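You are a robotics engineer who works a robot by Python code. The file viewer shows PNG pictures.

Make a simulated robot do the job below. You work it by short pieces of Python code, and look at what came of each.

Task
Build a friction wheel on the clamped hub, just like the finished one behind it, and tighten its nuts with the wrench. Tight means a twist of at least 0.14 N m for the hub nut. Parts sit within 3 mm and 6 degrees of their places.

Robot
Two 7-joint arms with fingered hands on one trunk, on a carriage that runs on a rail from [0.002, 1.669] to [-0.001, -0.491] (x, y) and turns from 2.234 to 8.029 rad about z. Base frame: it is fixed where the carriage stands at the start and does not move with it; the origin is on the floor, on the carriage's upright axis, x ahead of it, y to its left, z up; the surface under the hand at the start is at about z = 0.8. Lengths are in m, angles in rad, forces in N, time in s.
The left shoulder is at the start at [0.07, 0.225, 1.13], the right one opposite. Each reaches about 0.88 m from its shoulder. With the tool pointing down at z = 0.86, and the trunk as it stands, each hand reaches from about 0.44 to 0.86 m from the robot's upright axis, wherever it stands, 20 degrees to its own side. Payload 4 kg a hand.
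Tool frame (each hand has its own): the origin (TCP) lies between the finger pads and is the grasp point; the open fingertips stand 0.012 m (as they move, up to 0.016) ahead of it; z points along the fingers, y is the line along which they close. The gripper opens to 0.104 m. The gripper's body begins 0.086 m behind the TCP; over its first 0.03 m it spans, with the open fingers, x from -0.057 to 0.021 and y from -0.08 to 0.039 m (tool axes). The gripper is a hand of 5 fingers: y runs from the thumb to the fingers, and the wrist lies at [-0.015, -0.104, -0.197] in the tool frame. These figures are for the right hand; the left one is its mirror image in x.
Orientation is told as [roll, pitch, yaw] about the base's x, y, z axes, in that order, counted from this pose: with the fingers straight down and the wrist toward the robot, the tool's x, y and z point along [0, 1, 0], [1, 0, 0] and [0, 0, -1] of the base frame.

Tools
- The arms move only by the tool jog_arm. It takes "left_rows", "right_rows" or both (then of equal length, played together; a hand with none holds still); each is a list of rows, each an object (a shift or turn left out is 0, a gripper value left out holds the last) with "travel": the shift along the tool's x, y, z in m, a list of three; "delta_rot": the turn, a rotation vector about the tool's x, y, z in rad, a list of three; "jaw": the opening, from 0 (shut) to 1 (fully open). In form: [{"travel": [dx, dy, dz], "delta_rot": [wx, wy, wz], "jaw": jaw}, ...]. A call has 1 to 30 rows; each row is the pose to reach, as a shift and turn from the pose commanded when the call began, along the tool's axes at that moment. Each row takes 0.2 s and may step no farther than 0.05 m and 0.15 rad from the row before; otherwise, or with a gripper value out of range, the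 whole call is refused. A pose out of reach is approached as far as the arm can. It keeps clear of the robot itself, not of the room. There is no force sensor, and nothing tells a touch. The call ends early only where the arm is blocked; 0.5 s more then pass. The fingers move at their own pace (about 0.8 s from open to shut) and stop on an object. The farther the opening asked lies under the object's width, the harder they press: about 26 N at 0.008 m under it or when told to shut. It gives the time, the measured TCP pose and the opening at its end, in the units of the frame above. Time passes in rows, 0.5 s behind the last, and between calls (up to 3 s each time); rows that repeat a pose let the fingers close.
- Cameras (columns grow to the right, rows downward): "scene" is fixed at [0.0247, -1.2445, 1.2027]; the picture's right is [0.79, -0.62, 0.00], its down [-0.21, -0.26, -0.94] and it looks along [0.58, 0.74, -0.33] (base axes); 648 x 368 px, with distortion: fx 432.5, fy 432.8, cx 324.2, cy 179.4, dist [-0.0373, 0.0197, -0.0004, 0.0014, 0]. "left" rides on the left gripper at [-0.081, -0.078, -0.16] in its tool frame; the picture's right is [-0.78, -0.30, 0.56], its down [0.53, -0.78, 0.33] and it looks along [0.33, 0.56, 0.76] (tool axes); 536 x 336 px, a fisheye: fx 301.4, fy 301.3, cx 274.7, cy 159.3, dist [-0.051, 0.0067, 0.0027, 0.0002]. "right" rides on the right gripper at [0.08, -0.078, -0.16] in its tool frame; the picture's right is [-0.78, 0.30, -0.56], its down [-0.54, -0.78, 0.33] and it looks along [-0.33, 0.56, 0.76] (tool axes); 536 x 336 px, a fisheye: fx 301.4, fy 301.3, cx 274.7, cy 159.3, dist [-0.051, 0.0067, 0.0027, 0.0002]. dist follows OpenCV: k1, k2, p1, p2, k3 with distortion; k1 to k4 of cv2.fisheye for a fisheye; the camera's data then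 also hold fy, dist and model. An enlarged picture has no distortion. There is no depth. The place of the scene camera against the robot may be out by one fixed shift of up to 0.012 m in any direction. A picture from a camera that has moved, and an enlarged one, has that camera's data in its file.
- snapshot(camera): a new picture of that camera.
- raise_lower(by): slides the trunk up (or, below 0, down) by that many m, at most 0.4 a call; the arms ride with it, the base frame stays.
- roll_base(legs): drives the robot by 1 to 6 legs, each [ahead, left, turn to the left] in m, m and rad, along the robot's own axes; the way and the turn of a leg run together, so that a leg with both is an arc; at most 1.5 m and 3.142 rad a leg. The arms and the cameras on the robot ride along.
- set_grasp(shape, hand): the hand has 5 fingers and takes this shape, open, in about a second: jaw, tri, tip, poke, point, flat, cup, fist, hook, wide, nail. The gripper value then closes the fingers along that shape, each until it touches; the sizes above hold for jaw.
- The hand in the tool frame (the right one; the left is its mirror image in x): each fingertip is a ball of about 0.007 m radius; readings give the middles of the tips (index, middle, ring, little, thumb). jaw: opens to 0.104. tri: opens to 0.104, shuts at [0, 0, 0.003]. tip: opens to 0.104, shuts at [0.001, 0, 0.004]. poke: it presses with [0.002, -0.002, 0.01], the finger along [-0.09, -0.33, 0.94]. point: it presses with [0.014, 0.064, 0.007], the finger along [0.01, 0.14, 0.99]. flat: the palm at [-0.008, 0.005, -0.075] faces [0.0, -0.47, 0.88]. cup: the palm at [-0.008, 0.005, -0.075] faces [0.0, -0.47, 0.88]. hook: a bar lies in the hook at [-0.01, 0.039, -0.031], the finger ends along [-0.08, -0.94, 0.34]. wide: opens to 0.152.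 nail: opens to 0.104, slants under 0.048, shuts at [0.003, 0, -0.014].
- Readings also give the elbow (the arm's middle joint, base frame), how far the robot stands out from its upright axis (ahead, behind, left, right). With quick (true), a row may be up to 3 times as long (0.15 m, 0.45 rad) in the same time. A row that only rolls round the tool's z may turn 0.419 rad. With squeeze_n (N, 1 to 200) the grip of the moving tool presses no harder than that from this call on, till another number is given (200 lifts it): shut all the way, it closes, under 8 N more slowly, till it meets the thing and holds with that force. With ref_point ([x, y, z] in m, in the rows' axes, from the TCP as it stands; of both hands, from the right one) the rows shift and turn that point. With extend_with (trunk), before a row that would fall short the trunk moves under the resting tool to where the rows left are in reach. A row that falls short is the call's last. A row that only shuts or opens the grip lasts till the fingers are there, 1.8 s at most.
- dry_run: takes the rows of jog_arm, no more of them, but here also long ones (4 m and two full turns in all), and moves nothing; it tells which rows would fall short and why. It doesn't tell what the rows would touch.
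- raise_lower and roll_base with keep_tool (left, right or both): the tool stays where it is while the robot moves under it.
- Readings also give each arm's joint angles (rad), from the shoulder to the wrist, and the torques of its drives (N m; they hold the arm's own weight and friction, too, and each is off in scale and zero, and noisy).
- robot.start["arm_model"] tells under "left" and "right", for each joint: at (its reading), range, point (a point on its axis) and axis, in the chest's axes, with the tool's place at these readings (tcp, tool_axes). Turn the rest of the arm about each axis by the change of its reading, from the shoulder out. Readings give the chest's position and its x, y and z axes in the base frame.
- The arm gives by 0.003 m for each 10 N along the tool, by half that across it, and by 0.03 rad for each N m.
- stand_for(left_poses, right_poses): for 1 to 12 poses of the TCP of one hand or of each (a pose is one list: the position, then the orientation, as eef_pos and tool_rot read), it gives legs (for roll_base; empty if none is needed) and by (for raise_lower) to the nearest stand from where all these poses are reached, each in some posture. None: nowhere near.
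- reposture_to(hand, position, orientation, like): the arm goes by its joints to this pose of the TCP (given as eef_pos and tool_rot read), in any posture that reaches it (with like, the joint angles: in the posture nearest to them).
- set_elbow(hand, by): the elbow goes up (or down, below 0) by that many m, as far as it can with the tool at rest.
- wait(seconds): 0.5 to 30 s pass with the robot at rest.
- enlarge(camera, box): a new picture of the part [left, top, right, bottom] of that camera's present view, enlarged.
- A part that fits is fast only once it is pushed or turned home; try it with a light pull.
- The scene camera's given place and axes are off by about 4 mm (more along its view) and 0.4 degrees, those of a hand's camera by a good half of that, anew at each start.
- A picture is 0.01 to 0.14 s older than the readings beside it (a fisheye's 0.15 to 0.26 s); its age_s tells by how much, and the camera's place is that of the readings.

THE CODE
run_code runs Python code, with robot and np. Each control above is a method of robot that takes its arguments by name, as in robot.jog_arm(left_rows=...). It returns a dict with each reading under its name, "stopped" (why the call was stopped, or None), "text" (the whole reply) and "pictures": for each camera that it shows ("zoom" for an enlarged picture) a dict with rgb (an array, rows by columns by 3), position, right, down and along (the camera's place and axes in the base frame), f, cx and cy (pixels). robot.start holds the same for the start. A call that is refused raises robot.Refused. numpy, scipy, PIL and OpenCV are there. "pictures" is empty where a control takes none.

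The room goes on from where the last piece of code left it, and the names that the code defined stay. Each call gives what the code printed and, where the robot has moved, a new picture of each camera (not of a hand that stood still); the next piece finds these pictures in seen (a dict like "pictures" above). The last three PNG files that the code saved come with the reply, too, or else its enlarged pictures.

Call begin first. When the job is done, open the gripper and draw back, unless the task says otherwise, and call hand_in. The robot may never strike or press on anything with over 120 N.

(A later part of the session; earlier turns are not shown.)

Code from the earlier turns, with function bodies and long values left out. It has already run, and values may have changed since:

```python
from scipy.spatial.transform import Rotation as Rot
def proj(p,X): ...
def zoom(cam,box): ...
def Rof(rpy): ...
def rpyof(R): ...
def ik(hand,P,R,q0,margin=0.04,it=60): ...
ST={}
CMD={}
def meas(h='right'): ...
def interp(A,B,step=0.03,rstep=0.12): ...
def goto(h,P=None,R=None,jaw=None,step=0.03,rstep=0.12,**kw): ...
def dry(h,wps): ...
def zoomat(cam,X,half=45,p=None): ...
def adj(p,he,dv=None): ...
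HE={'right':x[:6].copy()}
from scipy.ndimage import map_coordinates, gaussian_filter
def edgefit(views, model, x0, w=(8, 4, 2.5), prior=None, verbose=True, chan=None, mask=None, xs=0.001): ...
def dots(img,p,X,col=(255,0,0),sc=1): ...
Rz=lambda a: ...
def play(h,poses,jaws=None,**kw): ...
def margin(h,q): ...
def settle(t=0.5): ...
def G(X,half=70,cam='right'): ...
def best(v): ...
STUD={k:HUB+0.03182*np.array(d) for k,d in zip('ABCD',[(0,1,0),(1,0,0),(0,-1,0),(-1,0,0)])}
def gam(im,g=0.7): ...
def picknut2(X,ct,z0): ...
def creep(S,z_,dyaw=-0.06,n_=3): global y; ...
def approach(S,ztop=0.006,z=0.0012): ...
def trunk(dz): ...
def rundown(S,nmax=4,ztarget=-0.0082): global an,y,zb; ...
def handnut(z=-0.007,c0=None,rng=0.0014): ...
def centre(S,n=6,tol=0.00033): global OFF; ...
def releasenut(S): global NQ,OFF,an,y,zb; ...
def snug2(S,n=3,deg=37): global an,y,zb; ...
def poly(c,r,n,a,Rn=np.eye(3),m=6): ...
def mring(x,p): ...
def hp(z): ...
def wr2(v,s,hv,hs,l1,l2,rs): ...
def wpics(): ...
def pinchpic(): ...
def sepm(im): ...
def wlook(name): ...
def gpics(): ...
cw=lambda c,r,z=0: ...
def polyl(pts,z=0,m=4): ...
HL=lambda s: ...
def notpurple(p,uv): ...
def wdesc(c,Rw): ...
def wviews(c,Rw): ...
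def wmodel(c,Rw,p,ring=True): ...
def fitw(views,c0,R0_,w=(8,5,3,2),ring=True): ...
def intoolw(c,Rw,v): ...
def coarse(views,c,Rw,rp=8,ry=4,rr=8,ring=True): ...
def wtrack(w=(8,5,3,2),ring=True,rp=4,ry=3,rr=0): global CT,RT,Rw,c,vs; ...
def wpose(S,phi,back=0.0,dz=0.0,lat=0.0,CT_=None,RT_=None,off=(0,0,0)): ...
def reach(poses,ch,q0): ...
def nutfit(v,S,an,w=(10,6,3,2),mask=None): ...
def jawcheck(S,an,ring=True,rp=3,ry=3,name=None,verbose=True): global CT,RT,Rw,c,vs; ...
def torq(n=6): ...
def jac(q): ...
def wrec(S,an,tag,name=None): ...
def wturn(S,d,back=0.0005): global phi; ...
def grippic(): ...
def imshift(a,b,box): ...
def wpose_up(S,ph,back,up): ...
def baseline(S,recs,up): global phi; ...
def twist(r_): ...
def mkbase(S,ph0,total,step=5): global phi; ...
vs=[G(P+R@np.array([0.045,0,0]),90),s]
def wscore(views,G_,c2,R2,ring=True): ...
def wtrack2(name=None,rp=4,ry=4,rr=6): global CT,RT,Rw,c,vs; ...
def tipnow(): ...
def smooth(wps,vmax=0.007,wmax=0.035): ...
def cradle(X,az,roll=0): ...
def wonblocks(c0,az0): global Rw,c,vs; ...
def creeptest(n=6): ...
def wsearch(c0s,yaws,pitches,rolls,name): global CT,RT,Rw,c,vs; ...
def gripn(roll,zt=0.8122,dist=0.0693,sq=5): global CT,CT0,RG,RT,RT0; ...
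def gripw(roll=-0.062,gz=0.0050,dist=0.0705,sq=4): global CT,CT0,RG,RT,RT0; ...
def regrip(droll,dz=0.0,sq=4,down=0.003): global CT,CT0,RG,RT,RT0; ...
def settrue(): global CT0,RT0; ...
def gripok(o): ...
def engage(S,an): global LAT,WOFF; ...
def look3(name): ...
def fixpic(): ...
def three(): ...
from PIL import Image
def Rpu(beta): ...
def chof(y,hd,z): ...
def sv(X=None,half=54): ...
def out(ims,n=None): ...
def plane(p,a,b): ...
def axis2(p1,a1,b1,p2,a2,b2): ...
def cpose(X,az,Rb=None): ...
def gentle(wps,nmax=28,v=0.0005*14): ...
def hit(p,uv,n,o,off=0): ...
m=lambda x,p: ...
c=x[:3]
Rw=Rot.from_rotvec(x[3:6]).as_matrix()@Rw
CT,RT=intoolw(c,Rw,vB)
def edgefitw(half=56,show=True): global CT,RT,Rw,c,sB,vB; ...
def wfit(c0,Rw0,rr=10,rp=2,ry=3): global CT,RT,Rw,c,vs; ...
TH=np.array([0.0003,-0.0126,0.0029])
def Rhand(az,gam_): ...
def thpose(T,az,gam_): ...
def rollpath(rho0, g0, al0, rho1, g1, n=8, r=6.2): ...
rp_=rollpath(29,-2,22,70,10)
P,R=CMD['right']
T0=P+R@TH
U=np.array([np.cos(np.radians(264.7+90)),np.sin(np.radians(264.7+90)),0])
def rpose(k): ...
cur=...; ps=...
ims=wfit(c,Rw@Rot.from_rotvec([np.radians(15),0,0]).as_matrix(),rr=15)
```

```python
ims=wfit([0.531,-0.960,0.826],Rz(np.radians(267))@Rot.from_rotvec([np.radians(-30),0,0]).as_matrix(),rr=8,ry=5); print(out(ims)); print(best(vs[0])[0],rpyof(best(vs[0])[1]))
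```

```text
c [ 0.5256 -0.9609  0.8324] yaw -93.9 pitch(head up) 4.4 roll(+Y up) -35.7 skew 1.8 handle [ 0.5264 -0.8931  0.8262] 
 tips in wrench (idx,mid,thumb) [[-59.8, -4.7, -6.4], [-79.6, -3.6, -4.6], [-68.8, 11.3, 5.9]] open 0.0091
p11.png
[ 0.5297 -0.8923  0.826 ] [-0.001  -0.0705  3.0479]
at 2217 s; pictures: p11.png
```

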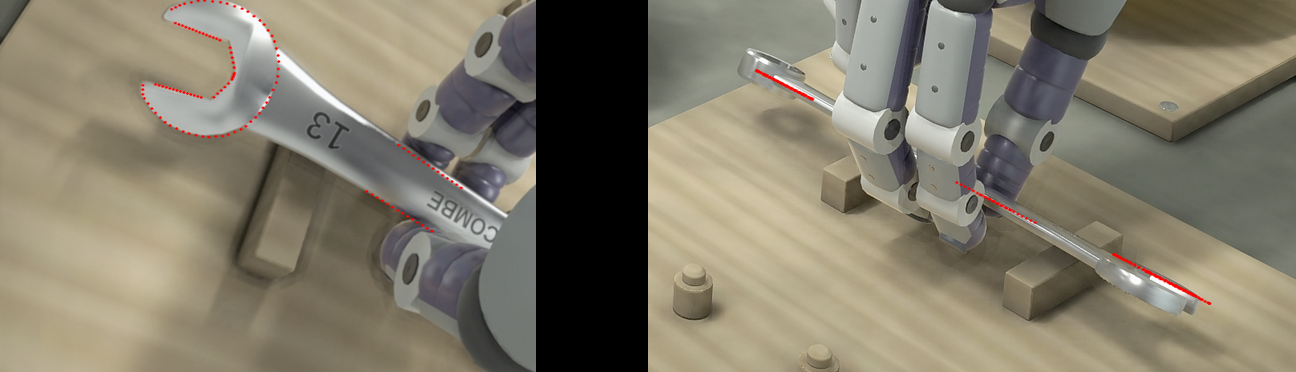

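```python
P,R=meas(); sB=adj(zoomat('scene',P+R@np.array([0.0,0,-0.003]),56),HE['scene']); vB=G(c-Rw[:,0]*0.03,90)
Image.fromarray(gam(sB['rgb'])).resize((1296,744),Image.BICUBIC).save('p12a.png')
Image.fromarray(gam(zoom('right',[215,150,315,250])['rgb'])).save('p12b.png')
```

```text
at 2217 s; pictures: p12a.png, p12b.png
```

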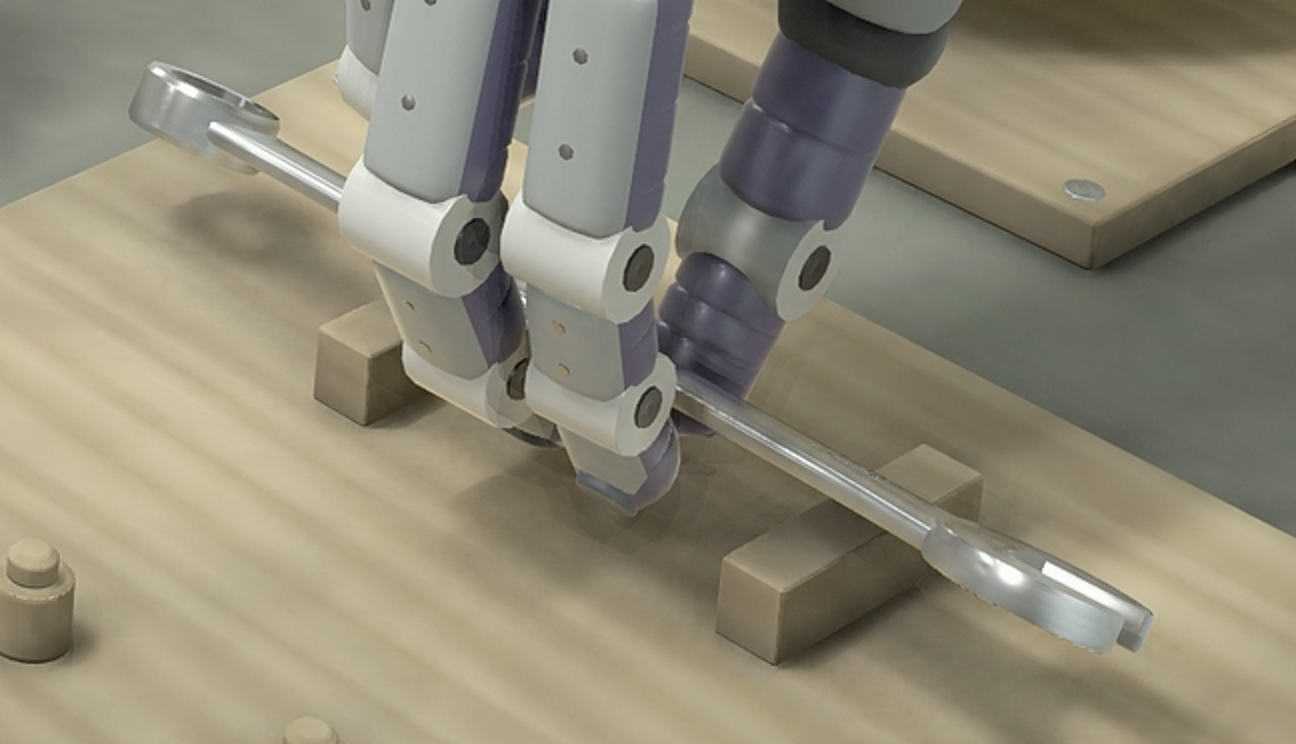

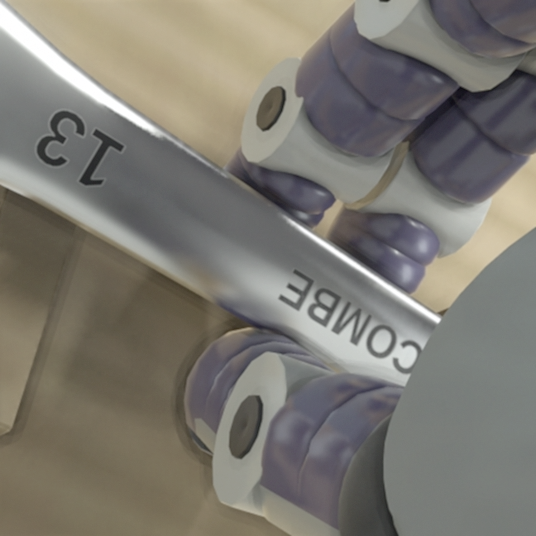

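```python
nE,oE=plane(sB,(215/2,133/2),(860/2,491/2))
Rw0=Rw.copy(); c0=c.copy()
def pose_(x): return x[:3],Rot.from_rotvec(x[3:6]).as_matrix()@Rw0
def pr(x):
    cc,RR=pose_(x); E=cc+np.array([[-0.04,-0.0066,-0.003],[-0.13,-0.0066,-0.003]])@RR.T; return (E-oE)@nE/0.0001
m=lambda x,p:wmodel(*pose_(x),p,False)
x=edgefit([vB],m,np.r_[c0,0,0,0],w=(8,5,3,2),mask=notpurple,prior=pr,xs=[1e-3]*3+[0.02]*3); c,Rw=pose_(x); CT,RT=intoolw(c,Rw,vB)
tips=np.array(ST['right_fingertips'])[[0,1,4]]; tw=(tips-CT)@RT-[0,-0.0026,-0.003]
print(wdesc(c,Rw),(c+Rw@np.array([-0.068,-0.0026,-0.003])).round(4),(tw*1000).round(1).tolist(),pr(x))
print(out([dots(gam(vB['rgb']),vB,m(x,vB)[0]),dots(gam(sB['rgb']),sB,wmodel(c,Rw,sB)[0])]))
```

```text
n 105 med 0.37 inl 0.74
c [ 0.5275 -0.9615  0.8356] yaw -93.2 pitch(head up) 4.6 roll(+Y up) -42.8 [ 0.5274 -0.8936  0.8297] [[-60.7, -2.3, -10.2], [-80.5, -1.3, -8.1], [-69.4, 12.1, 4.0]] [-37.5567   0.0312]
p12.png
at 2217 s; pictures: p12.png
```

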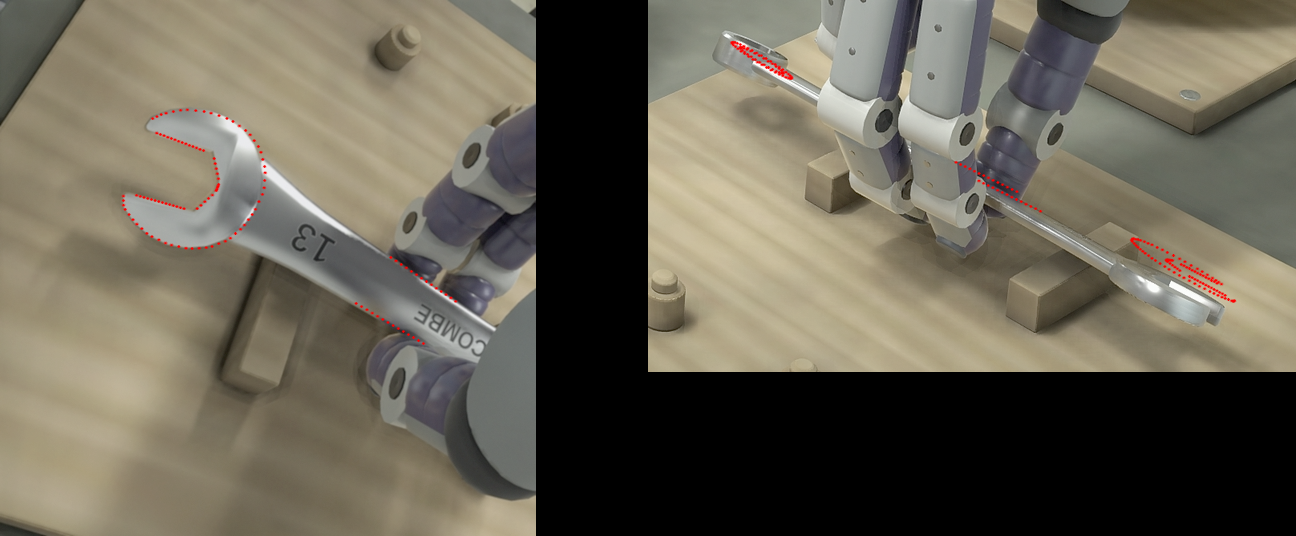

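```python
def planefit(vface,nE,oE,yE,c0,Rw0,ring=False):
    global c,Rw,CT,RT
    def pose_(x): return x[:3],Rot.from_rotvec(x[3:6]).as_matrix()@Rw0
    def pr(x):
        cc,RR=pose_(x); E=cc+np.array([[-0.04,yE,-0.003],[-0.13,yE,-0.003]])@RR.T; return np.tile((E-oE)@nE/0.004,400)
    m=lambda x,p:wmodel(*pose_(x),p,ring)
    x=edgefit([vface],m,np.r_[c0,0,0,0],w=(8,5,3,2,2),mask=notpurple,prior=pr,xs=[1e-3]*3+[0.02]*3,verbose=False); c,Rw=pose_(x); return x,pr(x)[:2]*4,dots(gam(vface['rgb']),vface,m(x,vface)[0])
def report(v):
    global CT,RT
    CT,RT=intoolw(c,Rw,v); tips=np.array(ST['right_fingertips'])[[0,1,4]]; tw=(tips-CT)@RT-[0,-0.0026,-0.003]
    print(wdesc(c,Rw),'handle',(c+Rw@np.array([-0.068,-0.0026,-0.003])).round(4),'\n tips in wrench',(tw*1000).round(1).tolist(),ST['right_opening'])
x,res,im=planefit(vB,nE,oE,-0.0066,c,Rw.copy()); print(res); report(vB)
print(out([im,dots(gam(sB['rgb']),sB,wmodel(c,Rw,sB)[0])]))
```

```text
[-0.0569  0.0206]
c [ 0.5252 -0.9612  0.8315] yaw -94.2 pitch(head up) 2.5 roll(+Y up) -36.9 handle [ 0.5263 -0.8932  0.8278] 
 tips in wrench [[-60.0, -3.7, -7.5], [-79.7, -2.3, -6.3], [-69.0, 12.2, 4.9]] 0.0091
p13.png
at 2217 s; pictures: p13.png
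```

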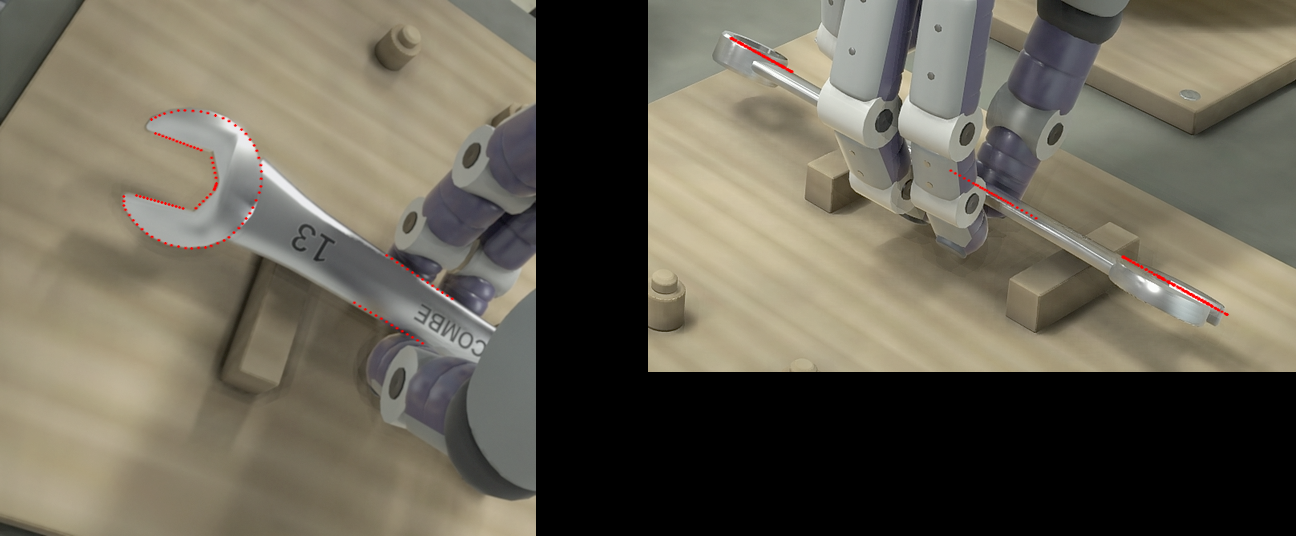

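```python
for k in range(3):
    settle(); print((np.array(ST['right_fingertips'])[[0,1,4]]*1000).round(1).tolist(),ST['right_opening'],ST['right_eef_pos'])
print(out([gam(zoom('right',[215,150,315,250])['rgb'])]))
```

```text
[[8.2, 12.4, 2.4], [-9.5, 9.7, 4.1], [0.7, -10.8, 1.7]] 0.011 [0.5296, -0.8925, 0.8258]
[[9.5, 10.0, 3.7], [-7.9, 10.0, 3.8], [-0.1, -9.4, 1.6]] 0.0065 [0.5297, -0.8925, 0.8259]
[[9.5, 10.0, 3.7], [-8.3, 9.0, 4.4], [0.1, -10.6, 3.5]] 0.0066 [0.5296, -0.8925, 0.8259]
p14.png
at 2218 s; pictures: scene, p14.png
```

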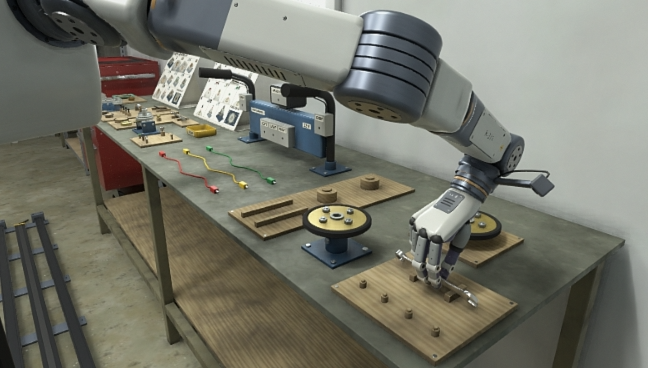

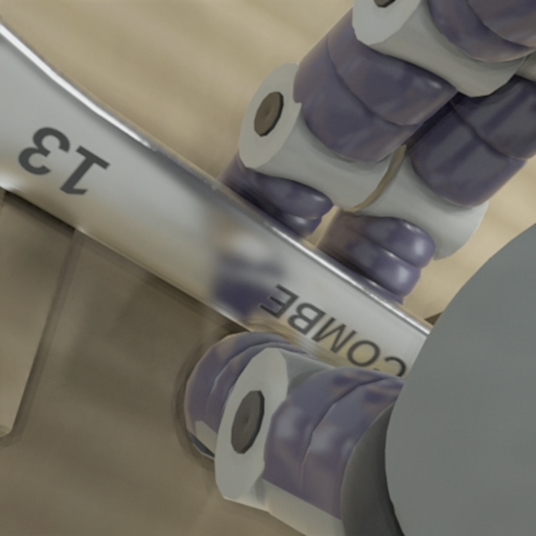

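```python
trunk(-0.0035); goto('right',jaw=0.095,squeeze_n=200); settle()
for k in range(3):
    settle(); print((np.array(ST['right_fingertips'])[[0,1,4]]*1000).round(1).tolist(),ST['right_opening'],ST['right_eef_pos'])
P,R=meas(); sB=adj(zoomat('scene',P+R@np.array([0.0,0,-0.003]),56),HE['scene']); vB=G(c-Rw[:,0]*0.03,90)
print(out([gam(sB['rgb']),gam(vB['rgb'])]))
```

```text
[[9.6, 11.7, 4.1], [-8.3, 11.7, 4.6], [0.3, -13.2, 3.2]] 0.0113 [0.53, -0.8919, 0.8224]
[[9.6, 11.7, 4.1], [-8.3, 11.7, 4.6], [0.3, -13.2, 3.2]] 0.0113 [0.53, -0.8919, 0.8224]
[[9.6, 11.7, 4.1], [-8.3, 11.7, 4.6], [0.3, -13.2, 3.2]] 0.0113 [0.53, -0.8919, 0.8224]
p15.png
at 2222 s; pictures: scene, right, left, p15.png
```

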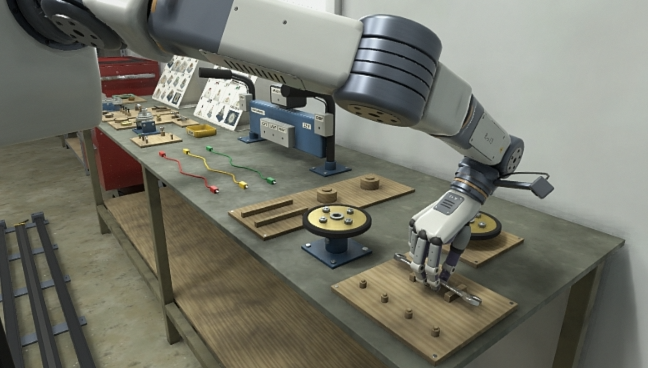

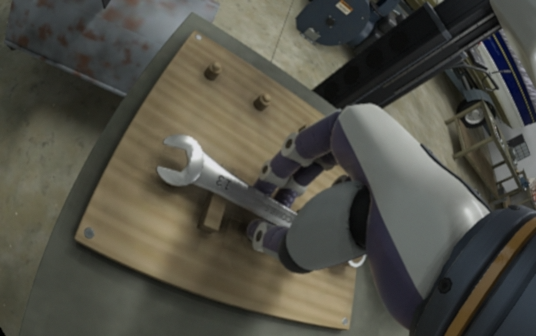

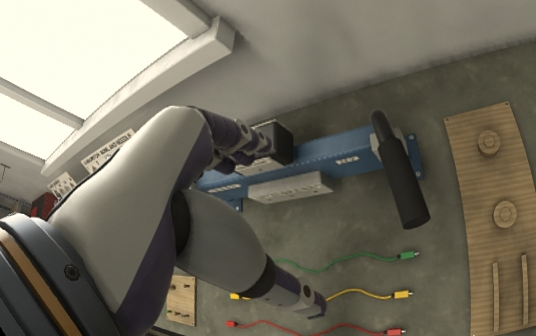

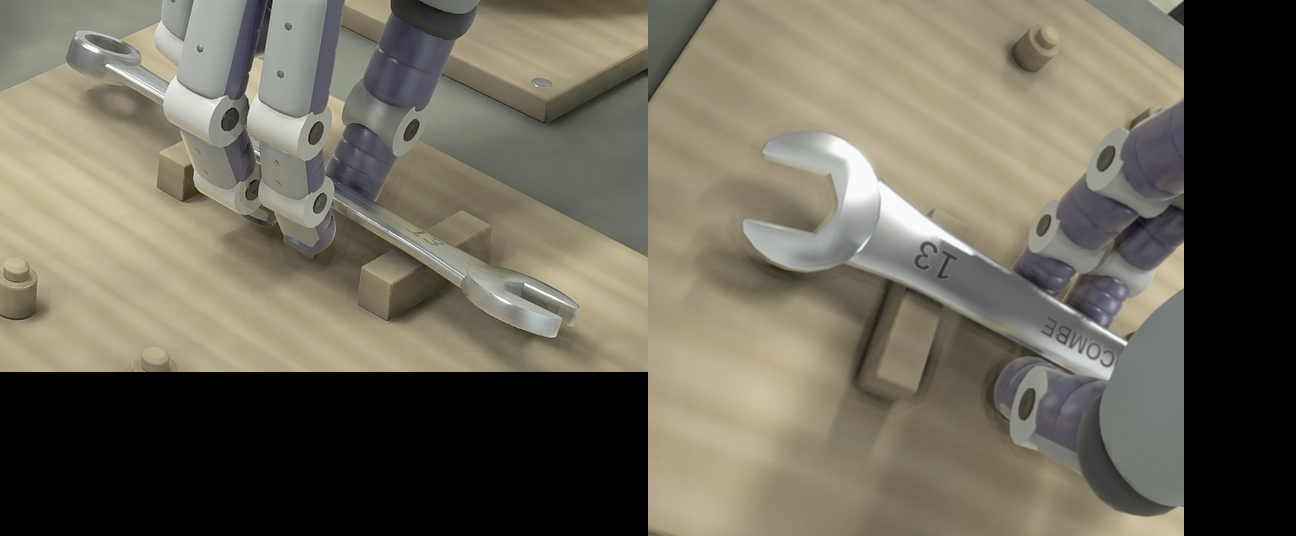

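```python
ims=wfit([0.528,-0.963,0.825],Rz(np.radians(266))@Rot.from_rotvec([np.radians(-20),0,0]).as_matrix(),rr=6,ry=4); print(out(ims)); print(best(vs[0])[0],rpyof(best(vs[0])[1]))
FT=np.array([0.0005,0.0117,0.0040])
def fpose(F,az,gp): R=Rhand(az,-gp); return np.array(F)-R@FT,R
P,R=CMD['right']; F0=P+R@FT; print(F0)
for g in (20,40,60,90): print(g,dry('right',[fpose(F0+[0,0,0.001*max(0,g-40)],266,g*k/4) for k in range(1,5)]).split('\n')[0][:300])
```

```text
c [ 0.529  -0.9627  0.8255] yaw -93.1 pitch(head up) 1.7 roll(+Y up) -35.9 skew -0.7 handle [ 0.5288 -0.8947  0.8226] 
 tips in wrench (idx,mid,thumb) [[-60.2, -7.0, -9.6], [-78.1, -6.5, -9.2], [-68.5, 13.8, 4.7]] open 0.0113
p16.png
[ 0.5299 -0.8927  0.8224] [-0.0018 -0.0689  3.0488]
[ 0.5211 -0.8902  0.8179]
20 every row is in reach
40 every row is in reach
60 every row is in reach
90 every row is in reach
at 2222 s; pictures: scene, p16.png
```

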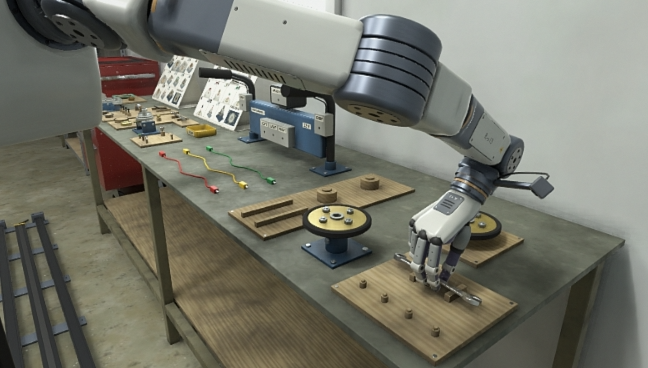

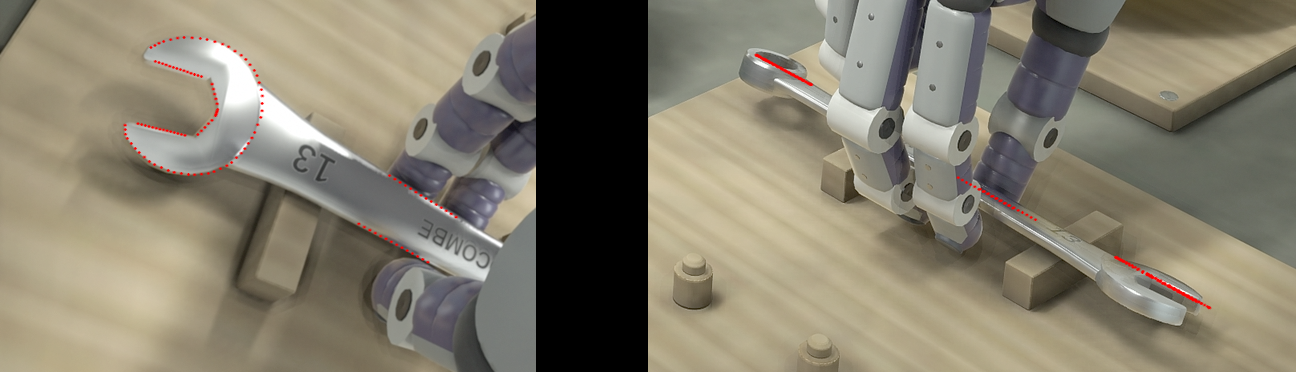

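```python
def escore(views,c,Rw,ring=True):
    s=[]
    for p in views:
        im=gaussian_filter(p['rgb'].astype(float),(1,1,0)); X,Xn=wmodel(c,Rw,p,ring); uv=proj(p,X); t=proj(p,Xn)-uv; t/=np.linalg.norm(t,axis=1,keepdims=True)+1e-12; n=np.c_[t[:,1],-t[:,0]]
        f=lambda q:np.stack([map_coordinates(im[...,k],[q[:,1],q[:,0]],order=1,mode='nearest') for k in range(3)],-1)
        s.append(np.sqrt(np.minimum(np.linalg.norm(f(uv+n)-f(uv-n),axis=1),30)).mean())
    return s
def multifit(views,H,az,rolls,pitch=0,dist=0.068):
    global c,Rw
    res=[]
    for r_ in rolls:
        R0_=Rz(np.radians(az))@Rot.from_rotvec([0,-np.radians(pitch),0]).as_matrix()@Rot.from_rotvec([np.radians(r_),0,0]).as_matrix(); c0=np.array(H)-R0_@np.array([-dist,-0.0026,-0.003])
        c1,R1,ims,d=fitw(views,c0,R0_,w=(8,5,3,2)); res.append((sum(escore(views,c1,R1)),c1,R1,ims,d)); print('  ',r_,round(res[-1][0],2),wdesc(c1,R1),round(d*1e3,1))
    s,c,Rw,ims,d=max(res,key=lambda t:t[0]); report(views[0]); return [ims[0][80:452],ims[1]]
ims=multifit(vs,[0.5295,-0.8947,0.8222],266.5,[-10,-15,-20,-25],pitch=0.5); print(out(ims))
```

```text
-10 8.88 c [ 0.5282 -0.9624  0.8243] yaw -93.5 pitch(head up) 0.2 roll(+Y up) -19.2 -2.9
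   -15 8.87 c [ 0.5282 -0.9624  0.8243] yaw -93.5 pitch(head up) 0.3 roll(+Y up) -19.2 -2.9
   -20 9.11 c [ 0.5283 -0.9626  0.8244] yaw -93.6 pitch(head up) 0.2 roll(+Y up) -20.8 -0.3
   -25 8.9 c [ 0.5285 -0.9627  0.8249] yaw -93.6 pitch(head up) 0.3 roll(+Y up) -26.8 0.8
c [ 0.5283 -0.9626  0.8244] yaw -93.6 pitch(head up) 0.2 roll(+Y up) -20.8 handle [ 0.5291 -0.8945  0.8223] 
 tips in wrench [[-59.8, -9.6, -7.0], [-77.7, -9.0, -7.2], [-68.3, 14.2, 1.2]] 0.0113
p17.png
at 2222 s; pictures: p17.png
```

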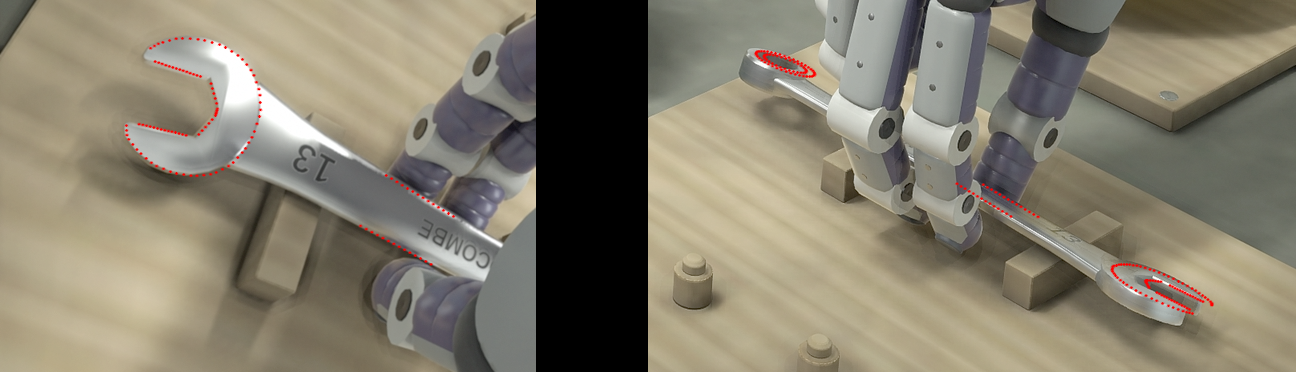

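```python
rp_=rollpath(18.7,-4,37,50,35); print(rp_.round(1))
P,R=CMD['right']; F0=P+R@FT; U=np.array([np.cos(np.radians(266+90)),np.sin(np.radians(266+90)),0])
def rpose(k):
    u,w,g=rp_[k,:3]; return fpose(F0-U*u*1e-3+[0,0,w*1e-3],264.7+1.5*min(1,k/4),g)
ps=[];cur=CMD['right']
for k in range(1,5): ps+=interp(cur,rpose(k),0.001,0.02); cur=rpose(k)
play('right',ps); settle()
def look_w(rolls,H=None,az=None):
    global vs
    H=c+Rw@np.array([-0.068,-0.0026,-0.003]) if H is None else H; az=np.degrees(np.arctan2(Rw[1,0],Rw[0,0])) if az is None else az
    vs=wviews(c,Rw); ims=multifit(vs,H,az,rolls); P,R=best(vs[0]); print('fingers at',(P+R@FT).round(4),rpyof(R).round(3)); return ims
ims=look_w([-20,-28,-35,-44]); print(out(ims))
```

```text
[[ 0.   0.  -4.  18.7  9.2]
 [-0.6  0.2  0.9 22.6  8.4]
 [-1.2  0.4  5.8 26.5  7.6]
 [-1.8  0.6 10.6 30.4  6.7]
 [-2.6  0.8 15.5 34.4  5.8]
 [-3.3  1.  20.4 38.3  4.9]
 [-4.1  1.2 25.2 42.2  3.9]
 [-4.9  1.3 30.1 46.1  3. ]
 [-5.6  1.4 35.  50.   2. ]]
   -20 8.65 c [ 0.5296 -0.9625  0.8243] yaw -94.2 pitch(head up) 0.2 roll(+Y up) -15.6 -3.0
   -28 8.48 c [ 0.5293 -0.9625  0.824 ] yaw -94.0 pitch(head up) 0.1 roll(+Y up) -19.7 -3.4
   -35 7.75 c [ 0.5282 -0.9624  0.8214] yaw -94.1 pitch(head up) 0.6 roll(+Y up) -37.1 1.5
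   -44 6.85 c [ 0.5303 -0.963   0.8292] yaw -93.8 pitch(head up) 1.0 roll(+Y up) -37.2 -40.9
c [ 0.5296 -0.9625  0.8243] yaw -94.2 pitch(head up) 0.2 roll(+Y up) -15.6 handle [ 0.5313 -0.8945  0.822 ] 
 tips in wrench [[-60.0, -10.0, -6.7], [-77.9, -9.8, -7.2], [-69.4, 10.8, 6.9]] 0.0112
fingers at [ 0.5205 -0.8921  0.819 ] [0.    0.269 3.078]
p18.png
at 2226 s; pictures: scene, right, p18.png
```

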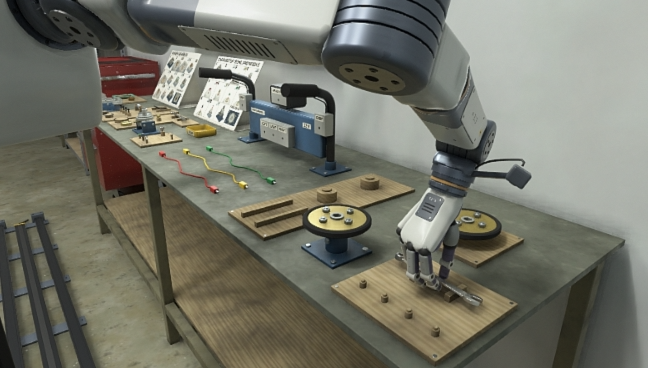

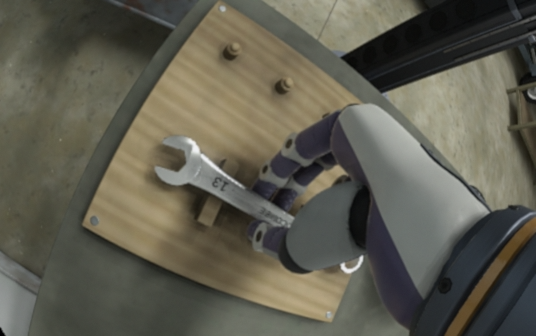

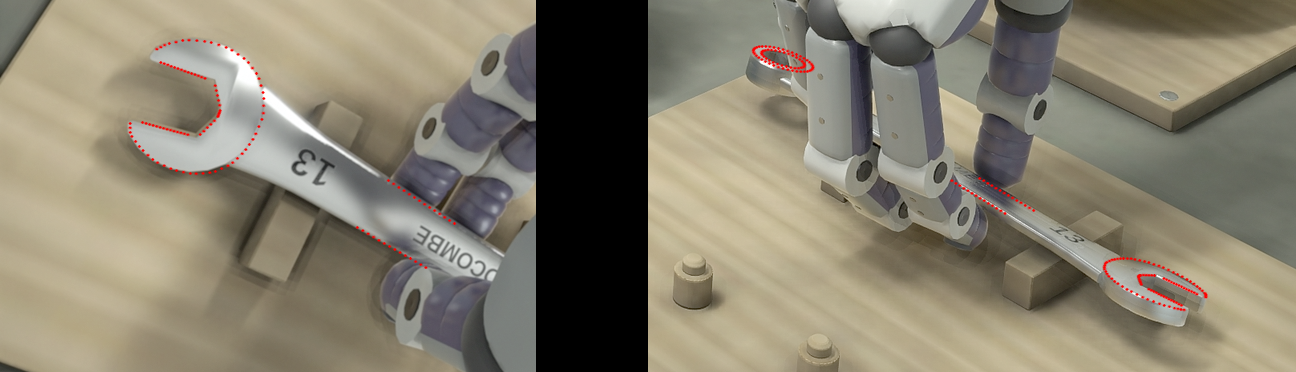

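```python
P,R=CMD['right']; F1=P+R@FT
play('right',interp(CMD['right'],fpose(F1+U*0.0025+[0,0,0.003],266,25),0.0007,0.02)); settle()
ims=look_w([-20,-28,-36,-44]); print(out(ims+[gam(fixpic())]))
```

```text
-20 6.35 c [ 0.5301 -0.9629  0.8265] yaw -94.9 pitch(head up) 1.7 roll(+Y up) -27.8 -1.6
   -28 6.57 c [ 0.5305 -0.9626  0.824 ] yaw -93.9 pitch(head up) -0.3 roll(+Y up) -34.3 -2.4
   -36 6.92 c [ 0.5307 -0.9625  0.824 ] yaw -94.4 pitch(head up) 0.5 roll(+Y up) -37.8 -0.3
   -44 6.15 c [ 0.5311 -0.9622  0.8222] yaw -93.0 pitch(head up) -0.4 roll(+Y up) -42.4 2.7
c [ 0.5307 -0.9625  0.824 ] yaw -94.4 pitch(head up) 0.5 roll(+Y up) -37.8 handle [ 0.5321 -0.8944  0.8227] 
 tips in wrench [[-59.9, -6.8, -7.0], [-77.8, -6.6, -7.1], [-69.2, 3.7, 15.6]] 0.0112
fingers at [ 0.5231 -0.8922  0.8221] [-0.002  0.433  3.068]
p19.png
at 2229 s; pictures: scene, right, p19.png
```

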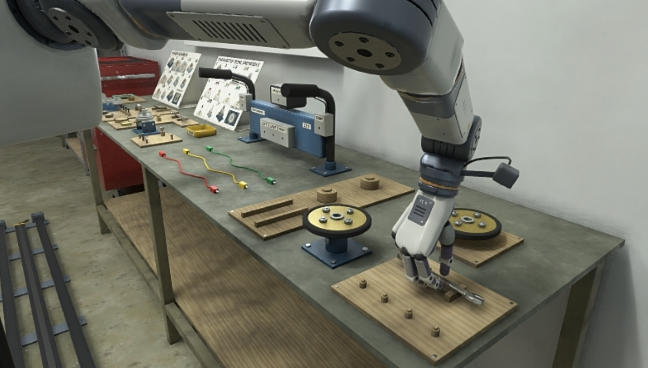

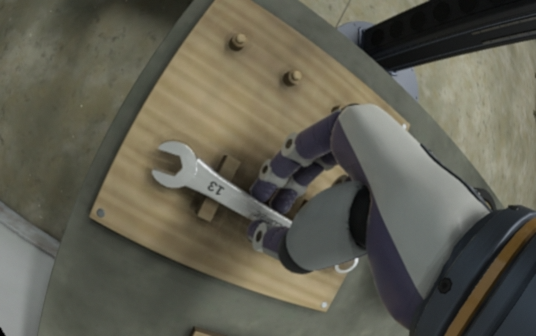

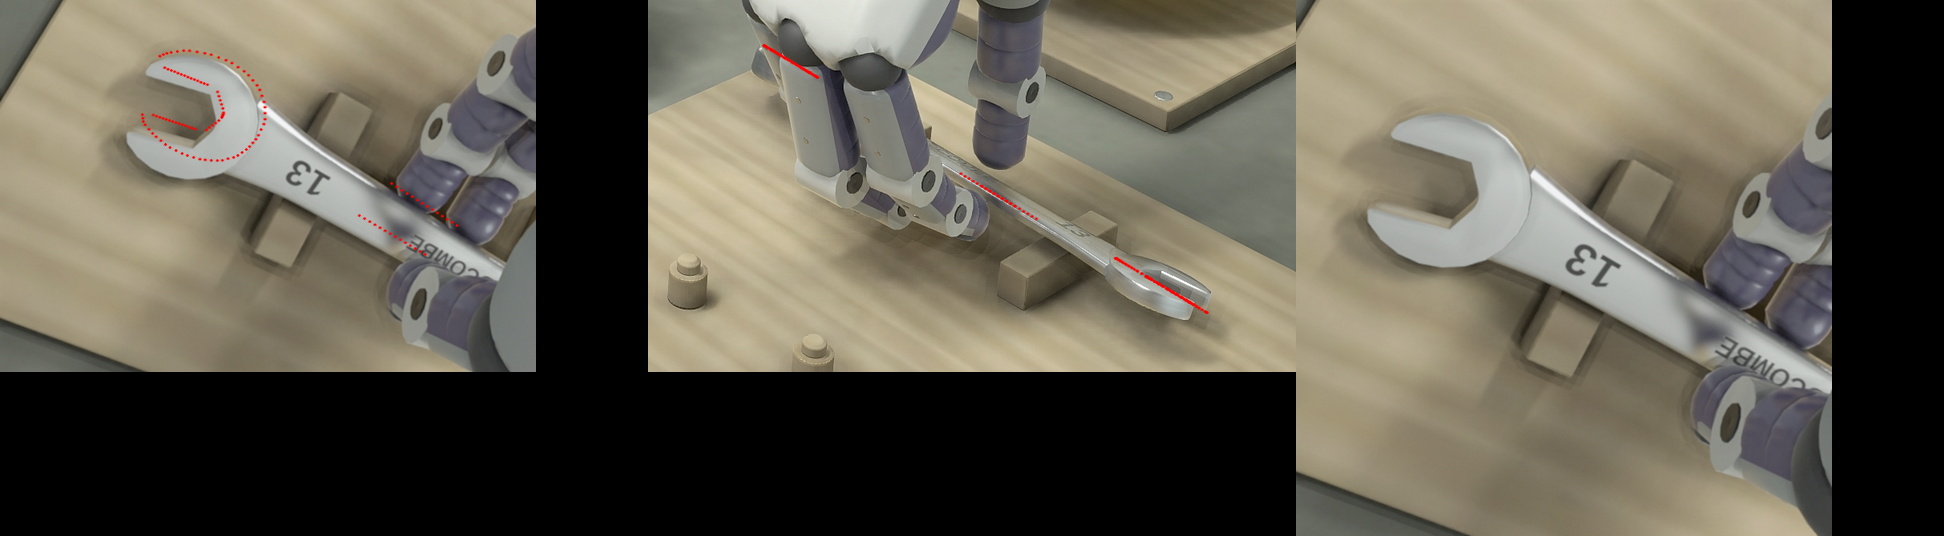

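```python
ims=multifit(vs,[0.535,-0.8945,0.821],266,[0,-8,-14]); print(out(ims))
```

```text
0 8.26 c [ 0.5342 -0.9626  0.8219] yaw -93.7 pitch(head up) -1.8 roll(+Y up) -5.9 -1.2
   -8 8.41 c [ 0.5341 -0.9631  0.8249] yaw -95.0 pitch(head up) 0.9 roll(+Y up) -18.5 -2.8
   -14 8.41 c [ 0.5341 -0.9631  0.8249] yaw -95.0 pitch(head up) 0.9 roll(+Y up) -18.5 -2.9
c [ 0.5341 -0.9631  0.8249] yaw -95.0 pitch(head up) 0.9 roll(+Y up) -18.5 handle [ 0.5367 -0.8951  0.8217] 
 tips in wrench [[-60.1, -13.3, -5.0], [-78.0, -13.4, -5.1], [-69.5, 4.0, 12.9]] 0.0112
p20.png
at 2229 s; pictures: p20.png
```

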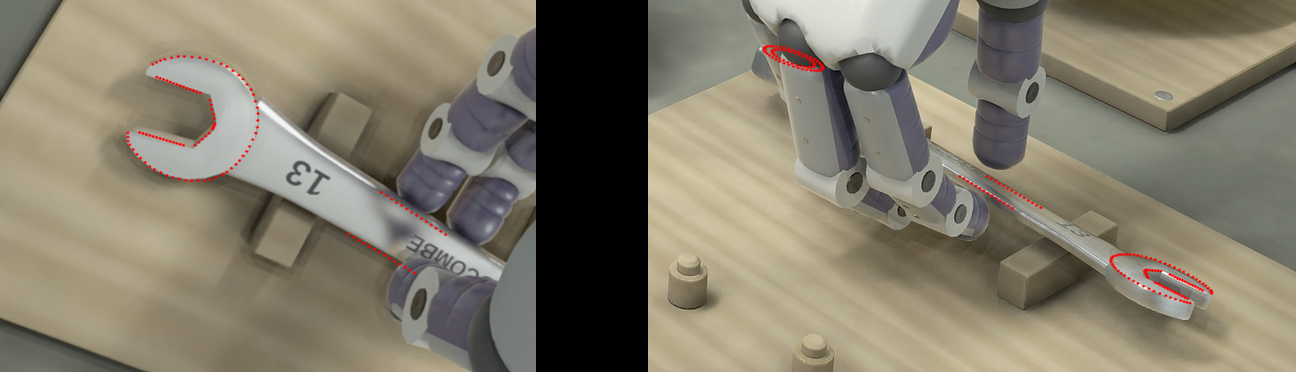

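```python
goto('right',jaw=0.2); settle()
def tpose(X,az,gp): R=Rhand(az,-gp); return np.array(X)-R@np.array([0,-0.0007,0.0036]),R
P,R=CMD['right']; X=P+R@np.array([0,-0.0007,0.0036]); print(X)
play('right',interp(CMD['right'],tpose([X[0]+0.003,X[1],0.8225],265.5,10),0.001,0.03)); settle()
ims=wonblocks([0.537,-0.963,0.8235],265.5); report(vs[0]); P,R=best(vs[0]); tips=np.array(ST['right_fingertips'])[[0,1,4]]; print((P+tips@R.T).round(4)); print(out([ims[0][80:452],ims[1]]))
```

```text
[ 0.5372 -0.8909  0.8274]
c [ 0.5325 -0.962   0.8233] yaw -96.1 pitch(head up) 0.7 roll(+Y up) -1.6 -0.002368841706174358
c [ 0.5325 -0.962   0.8233] yaw -96.1 pitch(head up) 0.7 roll(+Y up) -1.6 handle [ 0.5371 -0.8941  0.8195] 
 tips in wrench [[-61.1, -16.5, 0.4], [-77.5, -17.9, 0.1], [-70.6, 17.1, 8.0]] 0.0209
[[ 0.5199 -0.8996  0.8203]
 [ 0.5203 -0.883   0.8199]
 [ 0.5546 -0.8936  0.8269]]
p21.png
at 2233 s; pictures: scene, right, p21.png
```

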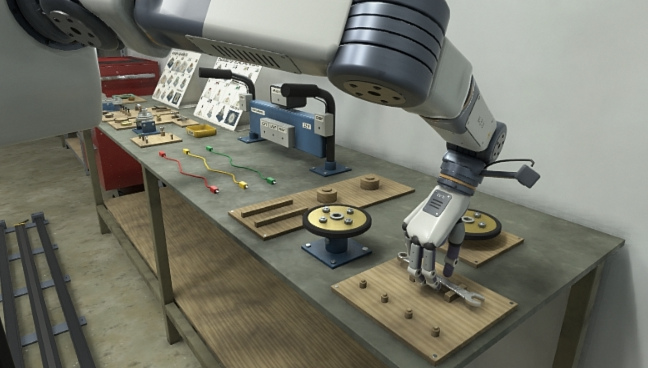

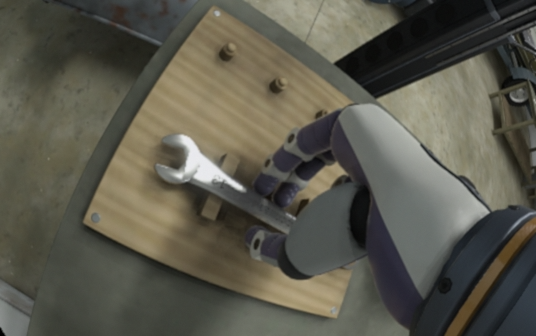

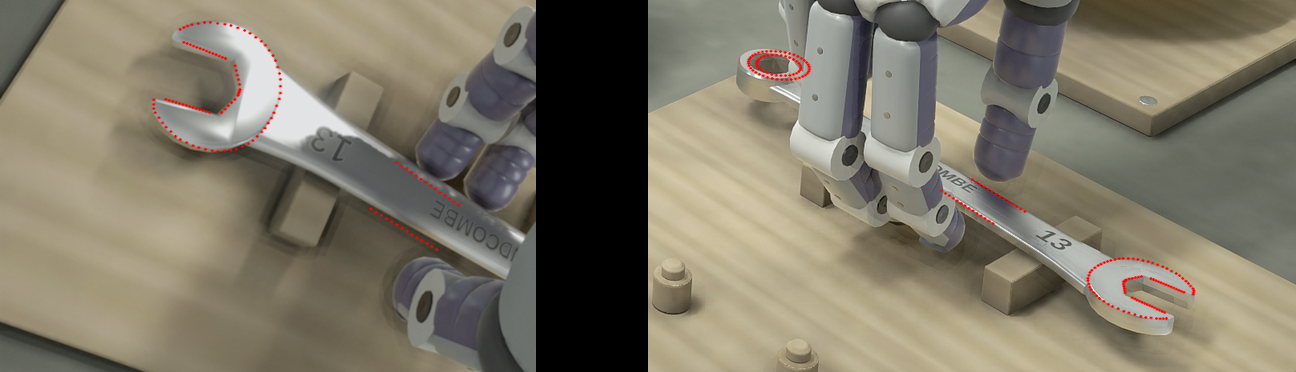

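```python
def pupose(S,beta,s=0.095,z=0.872):
    R=Rpu(beta); return np.array([S[0],S[1],z])-R[:,0]*s,R
strokes={'A':(36,-34),'B':(6,-34),'C':(161,92),'D':(97,28)}
qn=np.array(ST['right_joint angles']); qup=np.array([0.7,1.2,-1.6,1.8,-0.2,-0.3,-1.8])
def bestpath(poses,ch):
    c_,Rc=ch; o=[]
    for P,R in poses:
        b=-1
        for q3 in (-1.0,-1.4,-1.8,-2.1):
            q0=qup.copy(); q0[2]=q3
            q,ok=ik('right',Rc.T@(P-c_),Rc.T@R,q0,margin=0.05,it=60)
            if ok and margin('right',q).min()>b: b=margin('right',q).min(); qb=q
        o.append(round(b,2))
    return o,(qb.round(2) if b>0 else None)
for ch_ in [(-0.485,0.372,1.236),(-0.485,0.372,1.32),(-0.485,0.1,1.25),(-0.485,0.6,1.2)]:
    print(ch_)
    for k,(b0,b1) in strokes.items():
        print('  ',k,*bestpath([pupose(STUD[k],b) for b in np.linspace(b0,b1,4)],chof(*ch_)))
```

```text
(-0.485, 0.372, 1.236)
   A [np.float64(0.14), np.float64(0.18), np.float64(0.28), np.float64(0.06)] [ 0.34  0.5  -0.94  1.92 -0.35 -1.95 -1.44]
   B [np.float64(0.24), np.float64(0.33), np.float64(0.26), np.float64(0.14)] [ 0.38  0.61 -0.92  1.9  -0.25 -1.87 -1.42]
   C [np.float64(0.21), np.float64(0.48), np.float64(0.59), np.float64(0.46)] [ 0.46  1.72 -1.57  1.83 -0.05  0.74 -2.54]
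   D [np.float64(0.47), np.float64(0.36), np.float64(0.18), np.float64(0.1)] [-0.09  1.29 -1.18  2.41 -0.73 -1.05 -1.42]
(-0.485, 0.372, 1.32)
   A [np.float64(0.41), np.float64(0.45), np.float64(0.49), np.float64(0.27)] [ 0.25  0.43 -0.92  1.69 -0.44 -1.74 -1.35]
   B [np.float64(0.5), np.float64(0.58), np.float64(0.46), np.float64(0.34)] [ 0.27  0.51 -0.89  1.67 -0.37 -1.67 -1.35]
   C [np.float64(0.11), np.float64(0.41), np.float64(0.66), np.float64(0.48)] [-0.67  1.4  -0.39  1.6  -0.26  0.77 -2.46]
   D [np.float64(0.51), np.float64(0.56), np.float64(0.45), np.float64(0.38)] [ 0.23  1.15 -1.6   2.14 -0.85 -1.07 -1.2 ]
(-0.485, 0.1, 1.25)
   A [np.float64(0.27), np.float64(0.34), np.float64(0.41), np.float64(0.19)] [ 0.47  0.25 -1.09  1.68 -0.4  -1.81 -1.53]
   B [np.float64(0.42), np.float64(0.53), np.float64(0.39), np.float64(0.27)] [ 0.51  0.32 -1.06  1.66 -0.33 -1.74 -1.54]
   C [np.float64(0.1), np.float64(0.41), np.float64(0.72), np.float64(0.78)] [ 0.18  1.37 -0.88  1.73 -0.74  0.87 -1.91]
   D [np.float64(0.7), np.float64(0.44), np.float64(0.27), np.float64(0.21)] [ 0.18  1.06 -1.25  2.3  -0.45 -0.88 -1.8 ]
(-0.485, 0.6, 1.2)
   A [-1, -1, np.float64(0.13), np.float64(0.07)] [-0.05  0.43 -0.4   2.16 -0.59 -1.94 -1.73]
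   B [np.float64(0.05), np.float64(0.13), np.float64(0.14), np.float64(0.05)] [ 0.05  0.74 -0.52  2.14 -0.27 -1.96 -1.47]
   C [np.float64(0.2), np.float64(0.3), np.float64(0.27), np.float64(0.35)] [-0.17  1.92 -1.46  1.89 -2.51 -0.98 -0.05]
   D [np.float64(0.31), np.float64(0.3), np.float64(0.1), -1] None
at 2233 s; pictures: none, as the robot has not moved
```

```python
def tipsworld(v=None):
    v=G(meas()[0],70) if v is None else v
    P,R=best(v); return P+np.array(ST['right_fingertips'])[[0,1,4]]@R.T
def cmdX(): P,R=CMD['right']; return P+R@np.array([0,-0.0007,0.0036])
X=cmdX(); t=tipsworld(vs[0]); mid=(t[:2].mean(0)+t[2])/2; offX=X-mid; print(offX)
H=c+Rw@np.array([-0.077,-0.0026,-0.003]); H[2]=0.8210; az=np.degrees(np.arctan2(Rw[1,0],Rw[0,0]))%360
play('right',interp(CMD['right'],tpose(H+offX,az,-3.5),0.0015,0.03)); settle(); print(tipsworld().round(4))
goto('right',jaw=0.085); settle(); print(ST['right_opening'],tipsworld().round(4))
X=cmdX(); play('right',interp(CMD['right'],tpose(X+[-0.005,-0.016,0],az+3,-3.5),0.0015,0.03)); settle()
goto('right',jaw=0.2); settle()
ims=wonblocks([0.531,-0.978,0.8235],az+3); report(vs[0]); print(tipsworld(vs[0]).round(4)); print(out([ims[0][80:452],ims[1]]))
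```

```text
[ 0.0029  0.0016 -0.001 ]
[[ 0.5198 -0.8912  0.8226]
 [ 0.5206 -0.8747  0.8224]
 [ 0.5552 -0.8863  0.821 ]]
0.0121 [[ 0.5247 -0.8921  0.8231]
 [ 0.5256 -0.8748  0.8213]
 [ 0.5491 -0.8854  0.8224]]
c [ 0.5289 -0.9796  0.8245] yaw -93.4 pitch(head up) 0.2 roll(+Y up) -2.2 -0.0020499493887949473
c [ 0.5289 -0.9796  0.8245] yaw -93.4 pitch(head up) 0.2 roll(+Y up) -2.2 handle [ 0.5302 -0.9116  0.8213] 
 tips in wrench [[-70.0, -17.9, 0.6], [-87.1, -18.4, 1.3], [-78.0, 16.8, 0.3]] 0.0215
[[ 0.5132 -0.9084  0.8223]
 [ 0.5137 -0.8913  0.8229]
 [ 0.5483 -0.9025  0.8206]]
p22.png
at 2242 s; pictures: scene, right, p22.png
```

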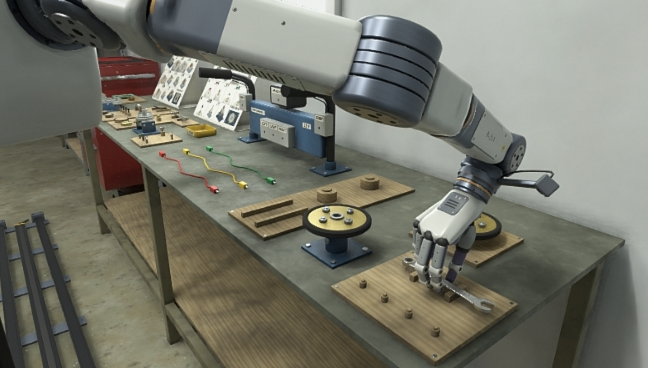

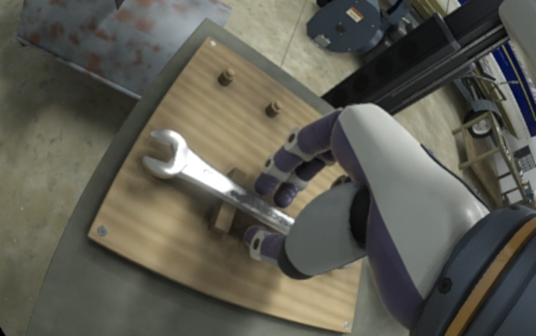

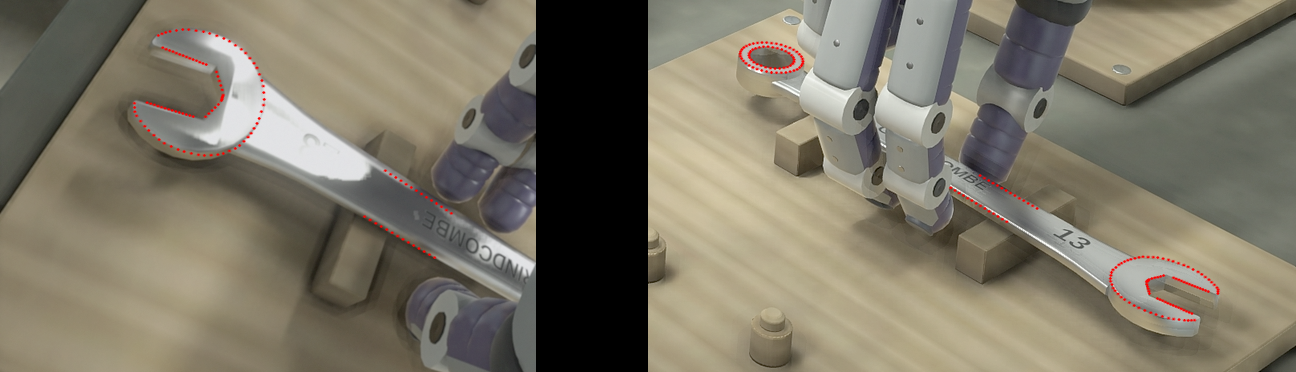

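```python
X=cmdX(); t=tipsworld(vs[0]); mid=(t[:2].mean(0)+t[2])/2; offX=X-mid; print(offX)
H=c+Rw@np.array([-0.094,-0.0026,-0.003]); H[2]=0.8200; az=np.degrees(np.arctan2(Rw[1,0],Rw[0,0]))%360
play('right',interp(CMD['right'],tpose(H+offX,az,5),0.0015,0.03)); settle(); t=tipsworld(); print(t.round(4))
trunk(0.8168-t[:2,2].mean()); settle()
ims=wonblocks(c,az); report(vs[0]); print(tipsworld(vs[0]).round(4)); print(out([ims[0][80:452],ims[1]]))
```

```text
[ 0.005   0.0016 -0.0016]
[[ 0.5165 -0.8932  0.8185]
 [ 0.517  -0.8761  0.819 ]
 [ 0.5515 -0.8875  0.822 ]]
c [ 0.5305 -0.9803  0.8239] yaw -93.2 pitch(head up) -0.0 roll(+Y up) -1.9 -0.003030040242428318
c [ 0.5305 -0.9803  0.8239] yaw -93.2 pitch(head up) -0.0 roll(+Y up) -1.9 handle [ 0.5315 -0.9122  0.8211] 
 tips in wrench [[-85.2, -16.2, -3.9], [-102.7, -17.0, -4.2], [-93.2, 17.9, -0.1]] 0.0219
[[ 0.5168 -0.8937  0.8177]
 [ 0.5169 -0.8762  0.8174]
 [ 0.5514 -0.8876  0.8204]]
p23.png
at 2247 s; pictures: scene, right, p23.png
```

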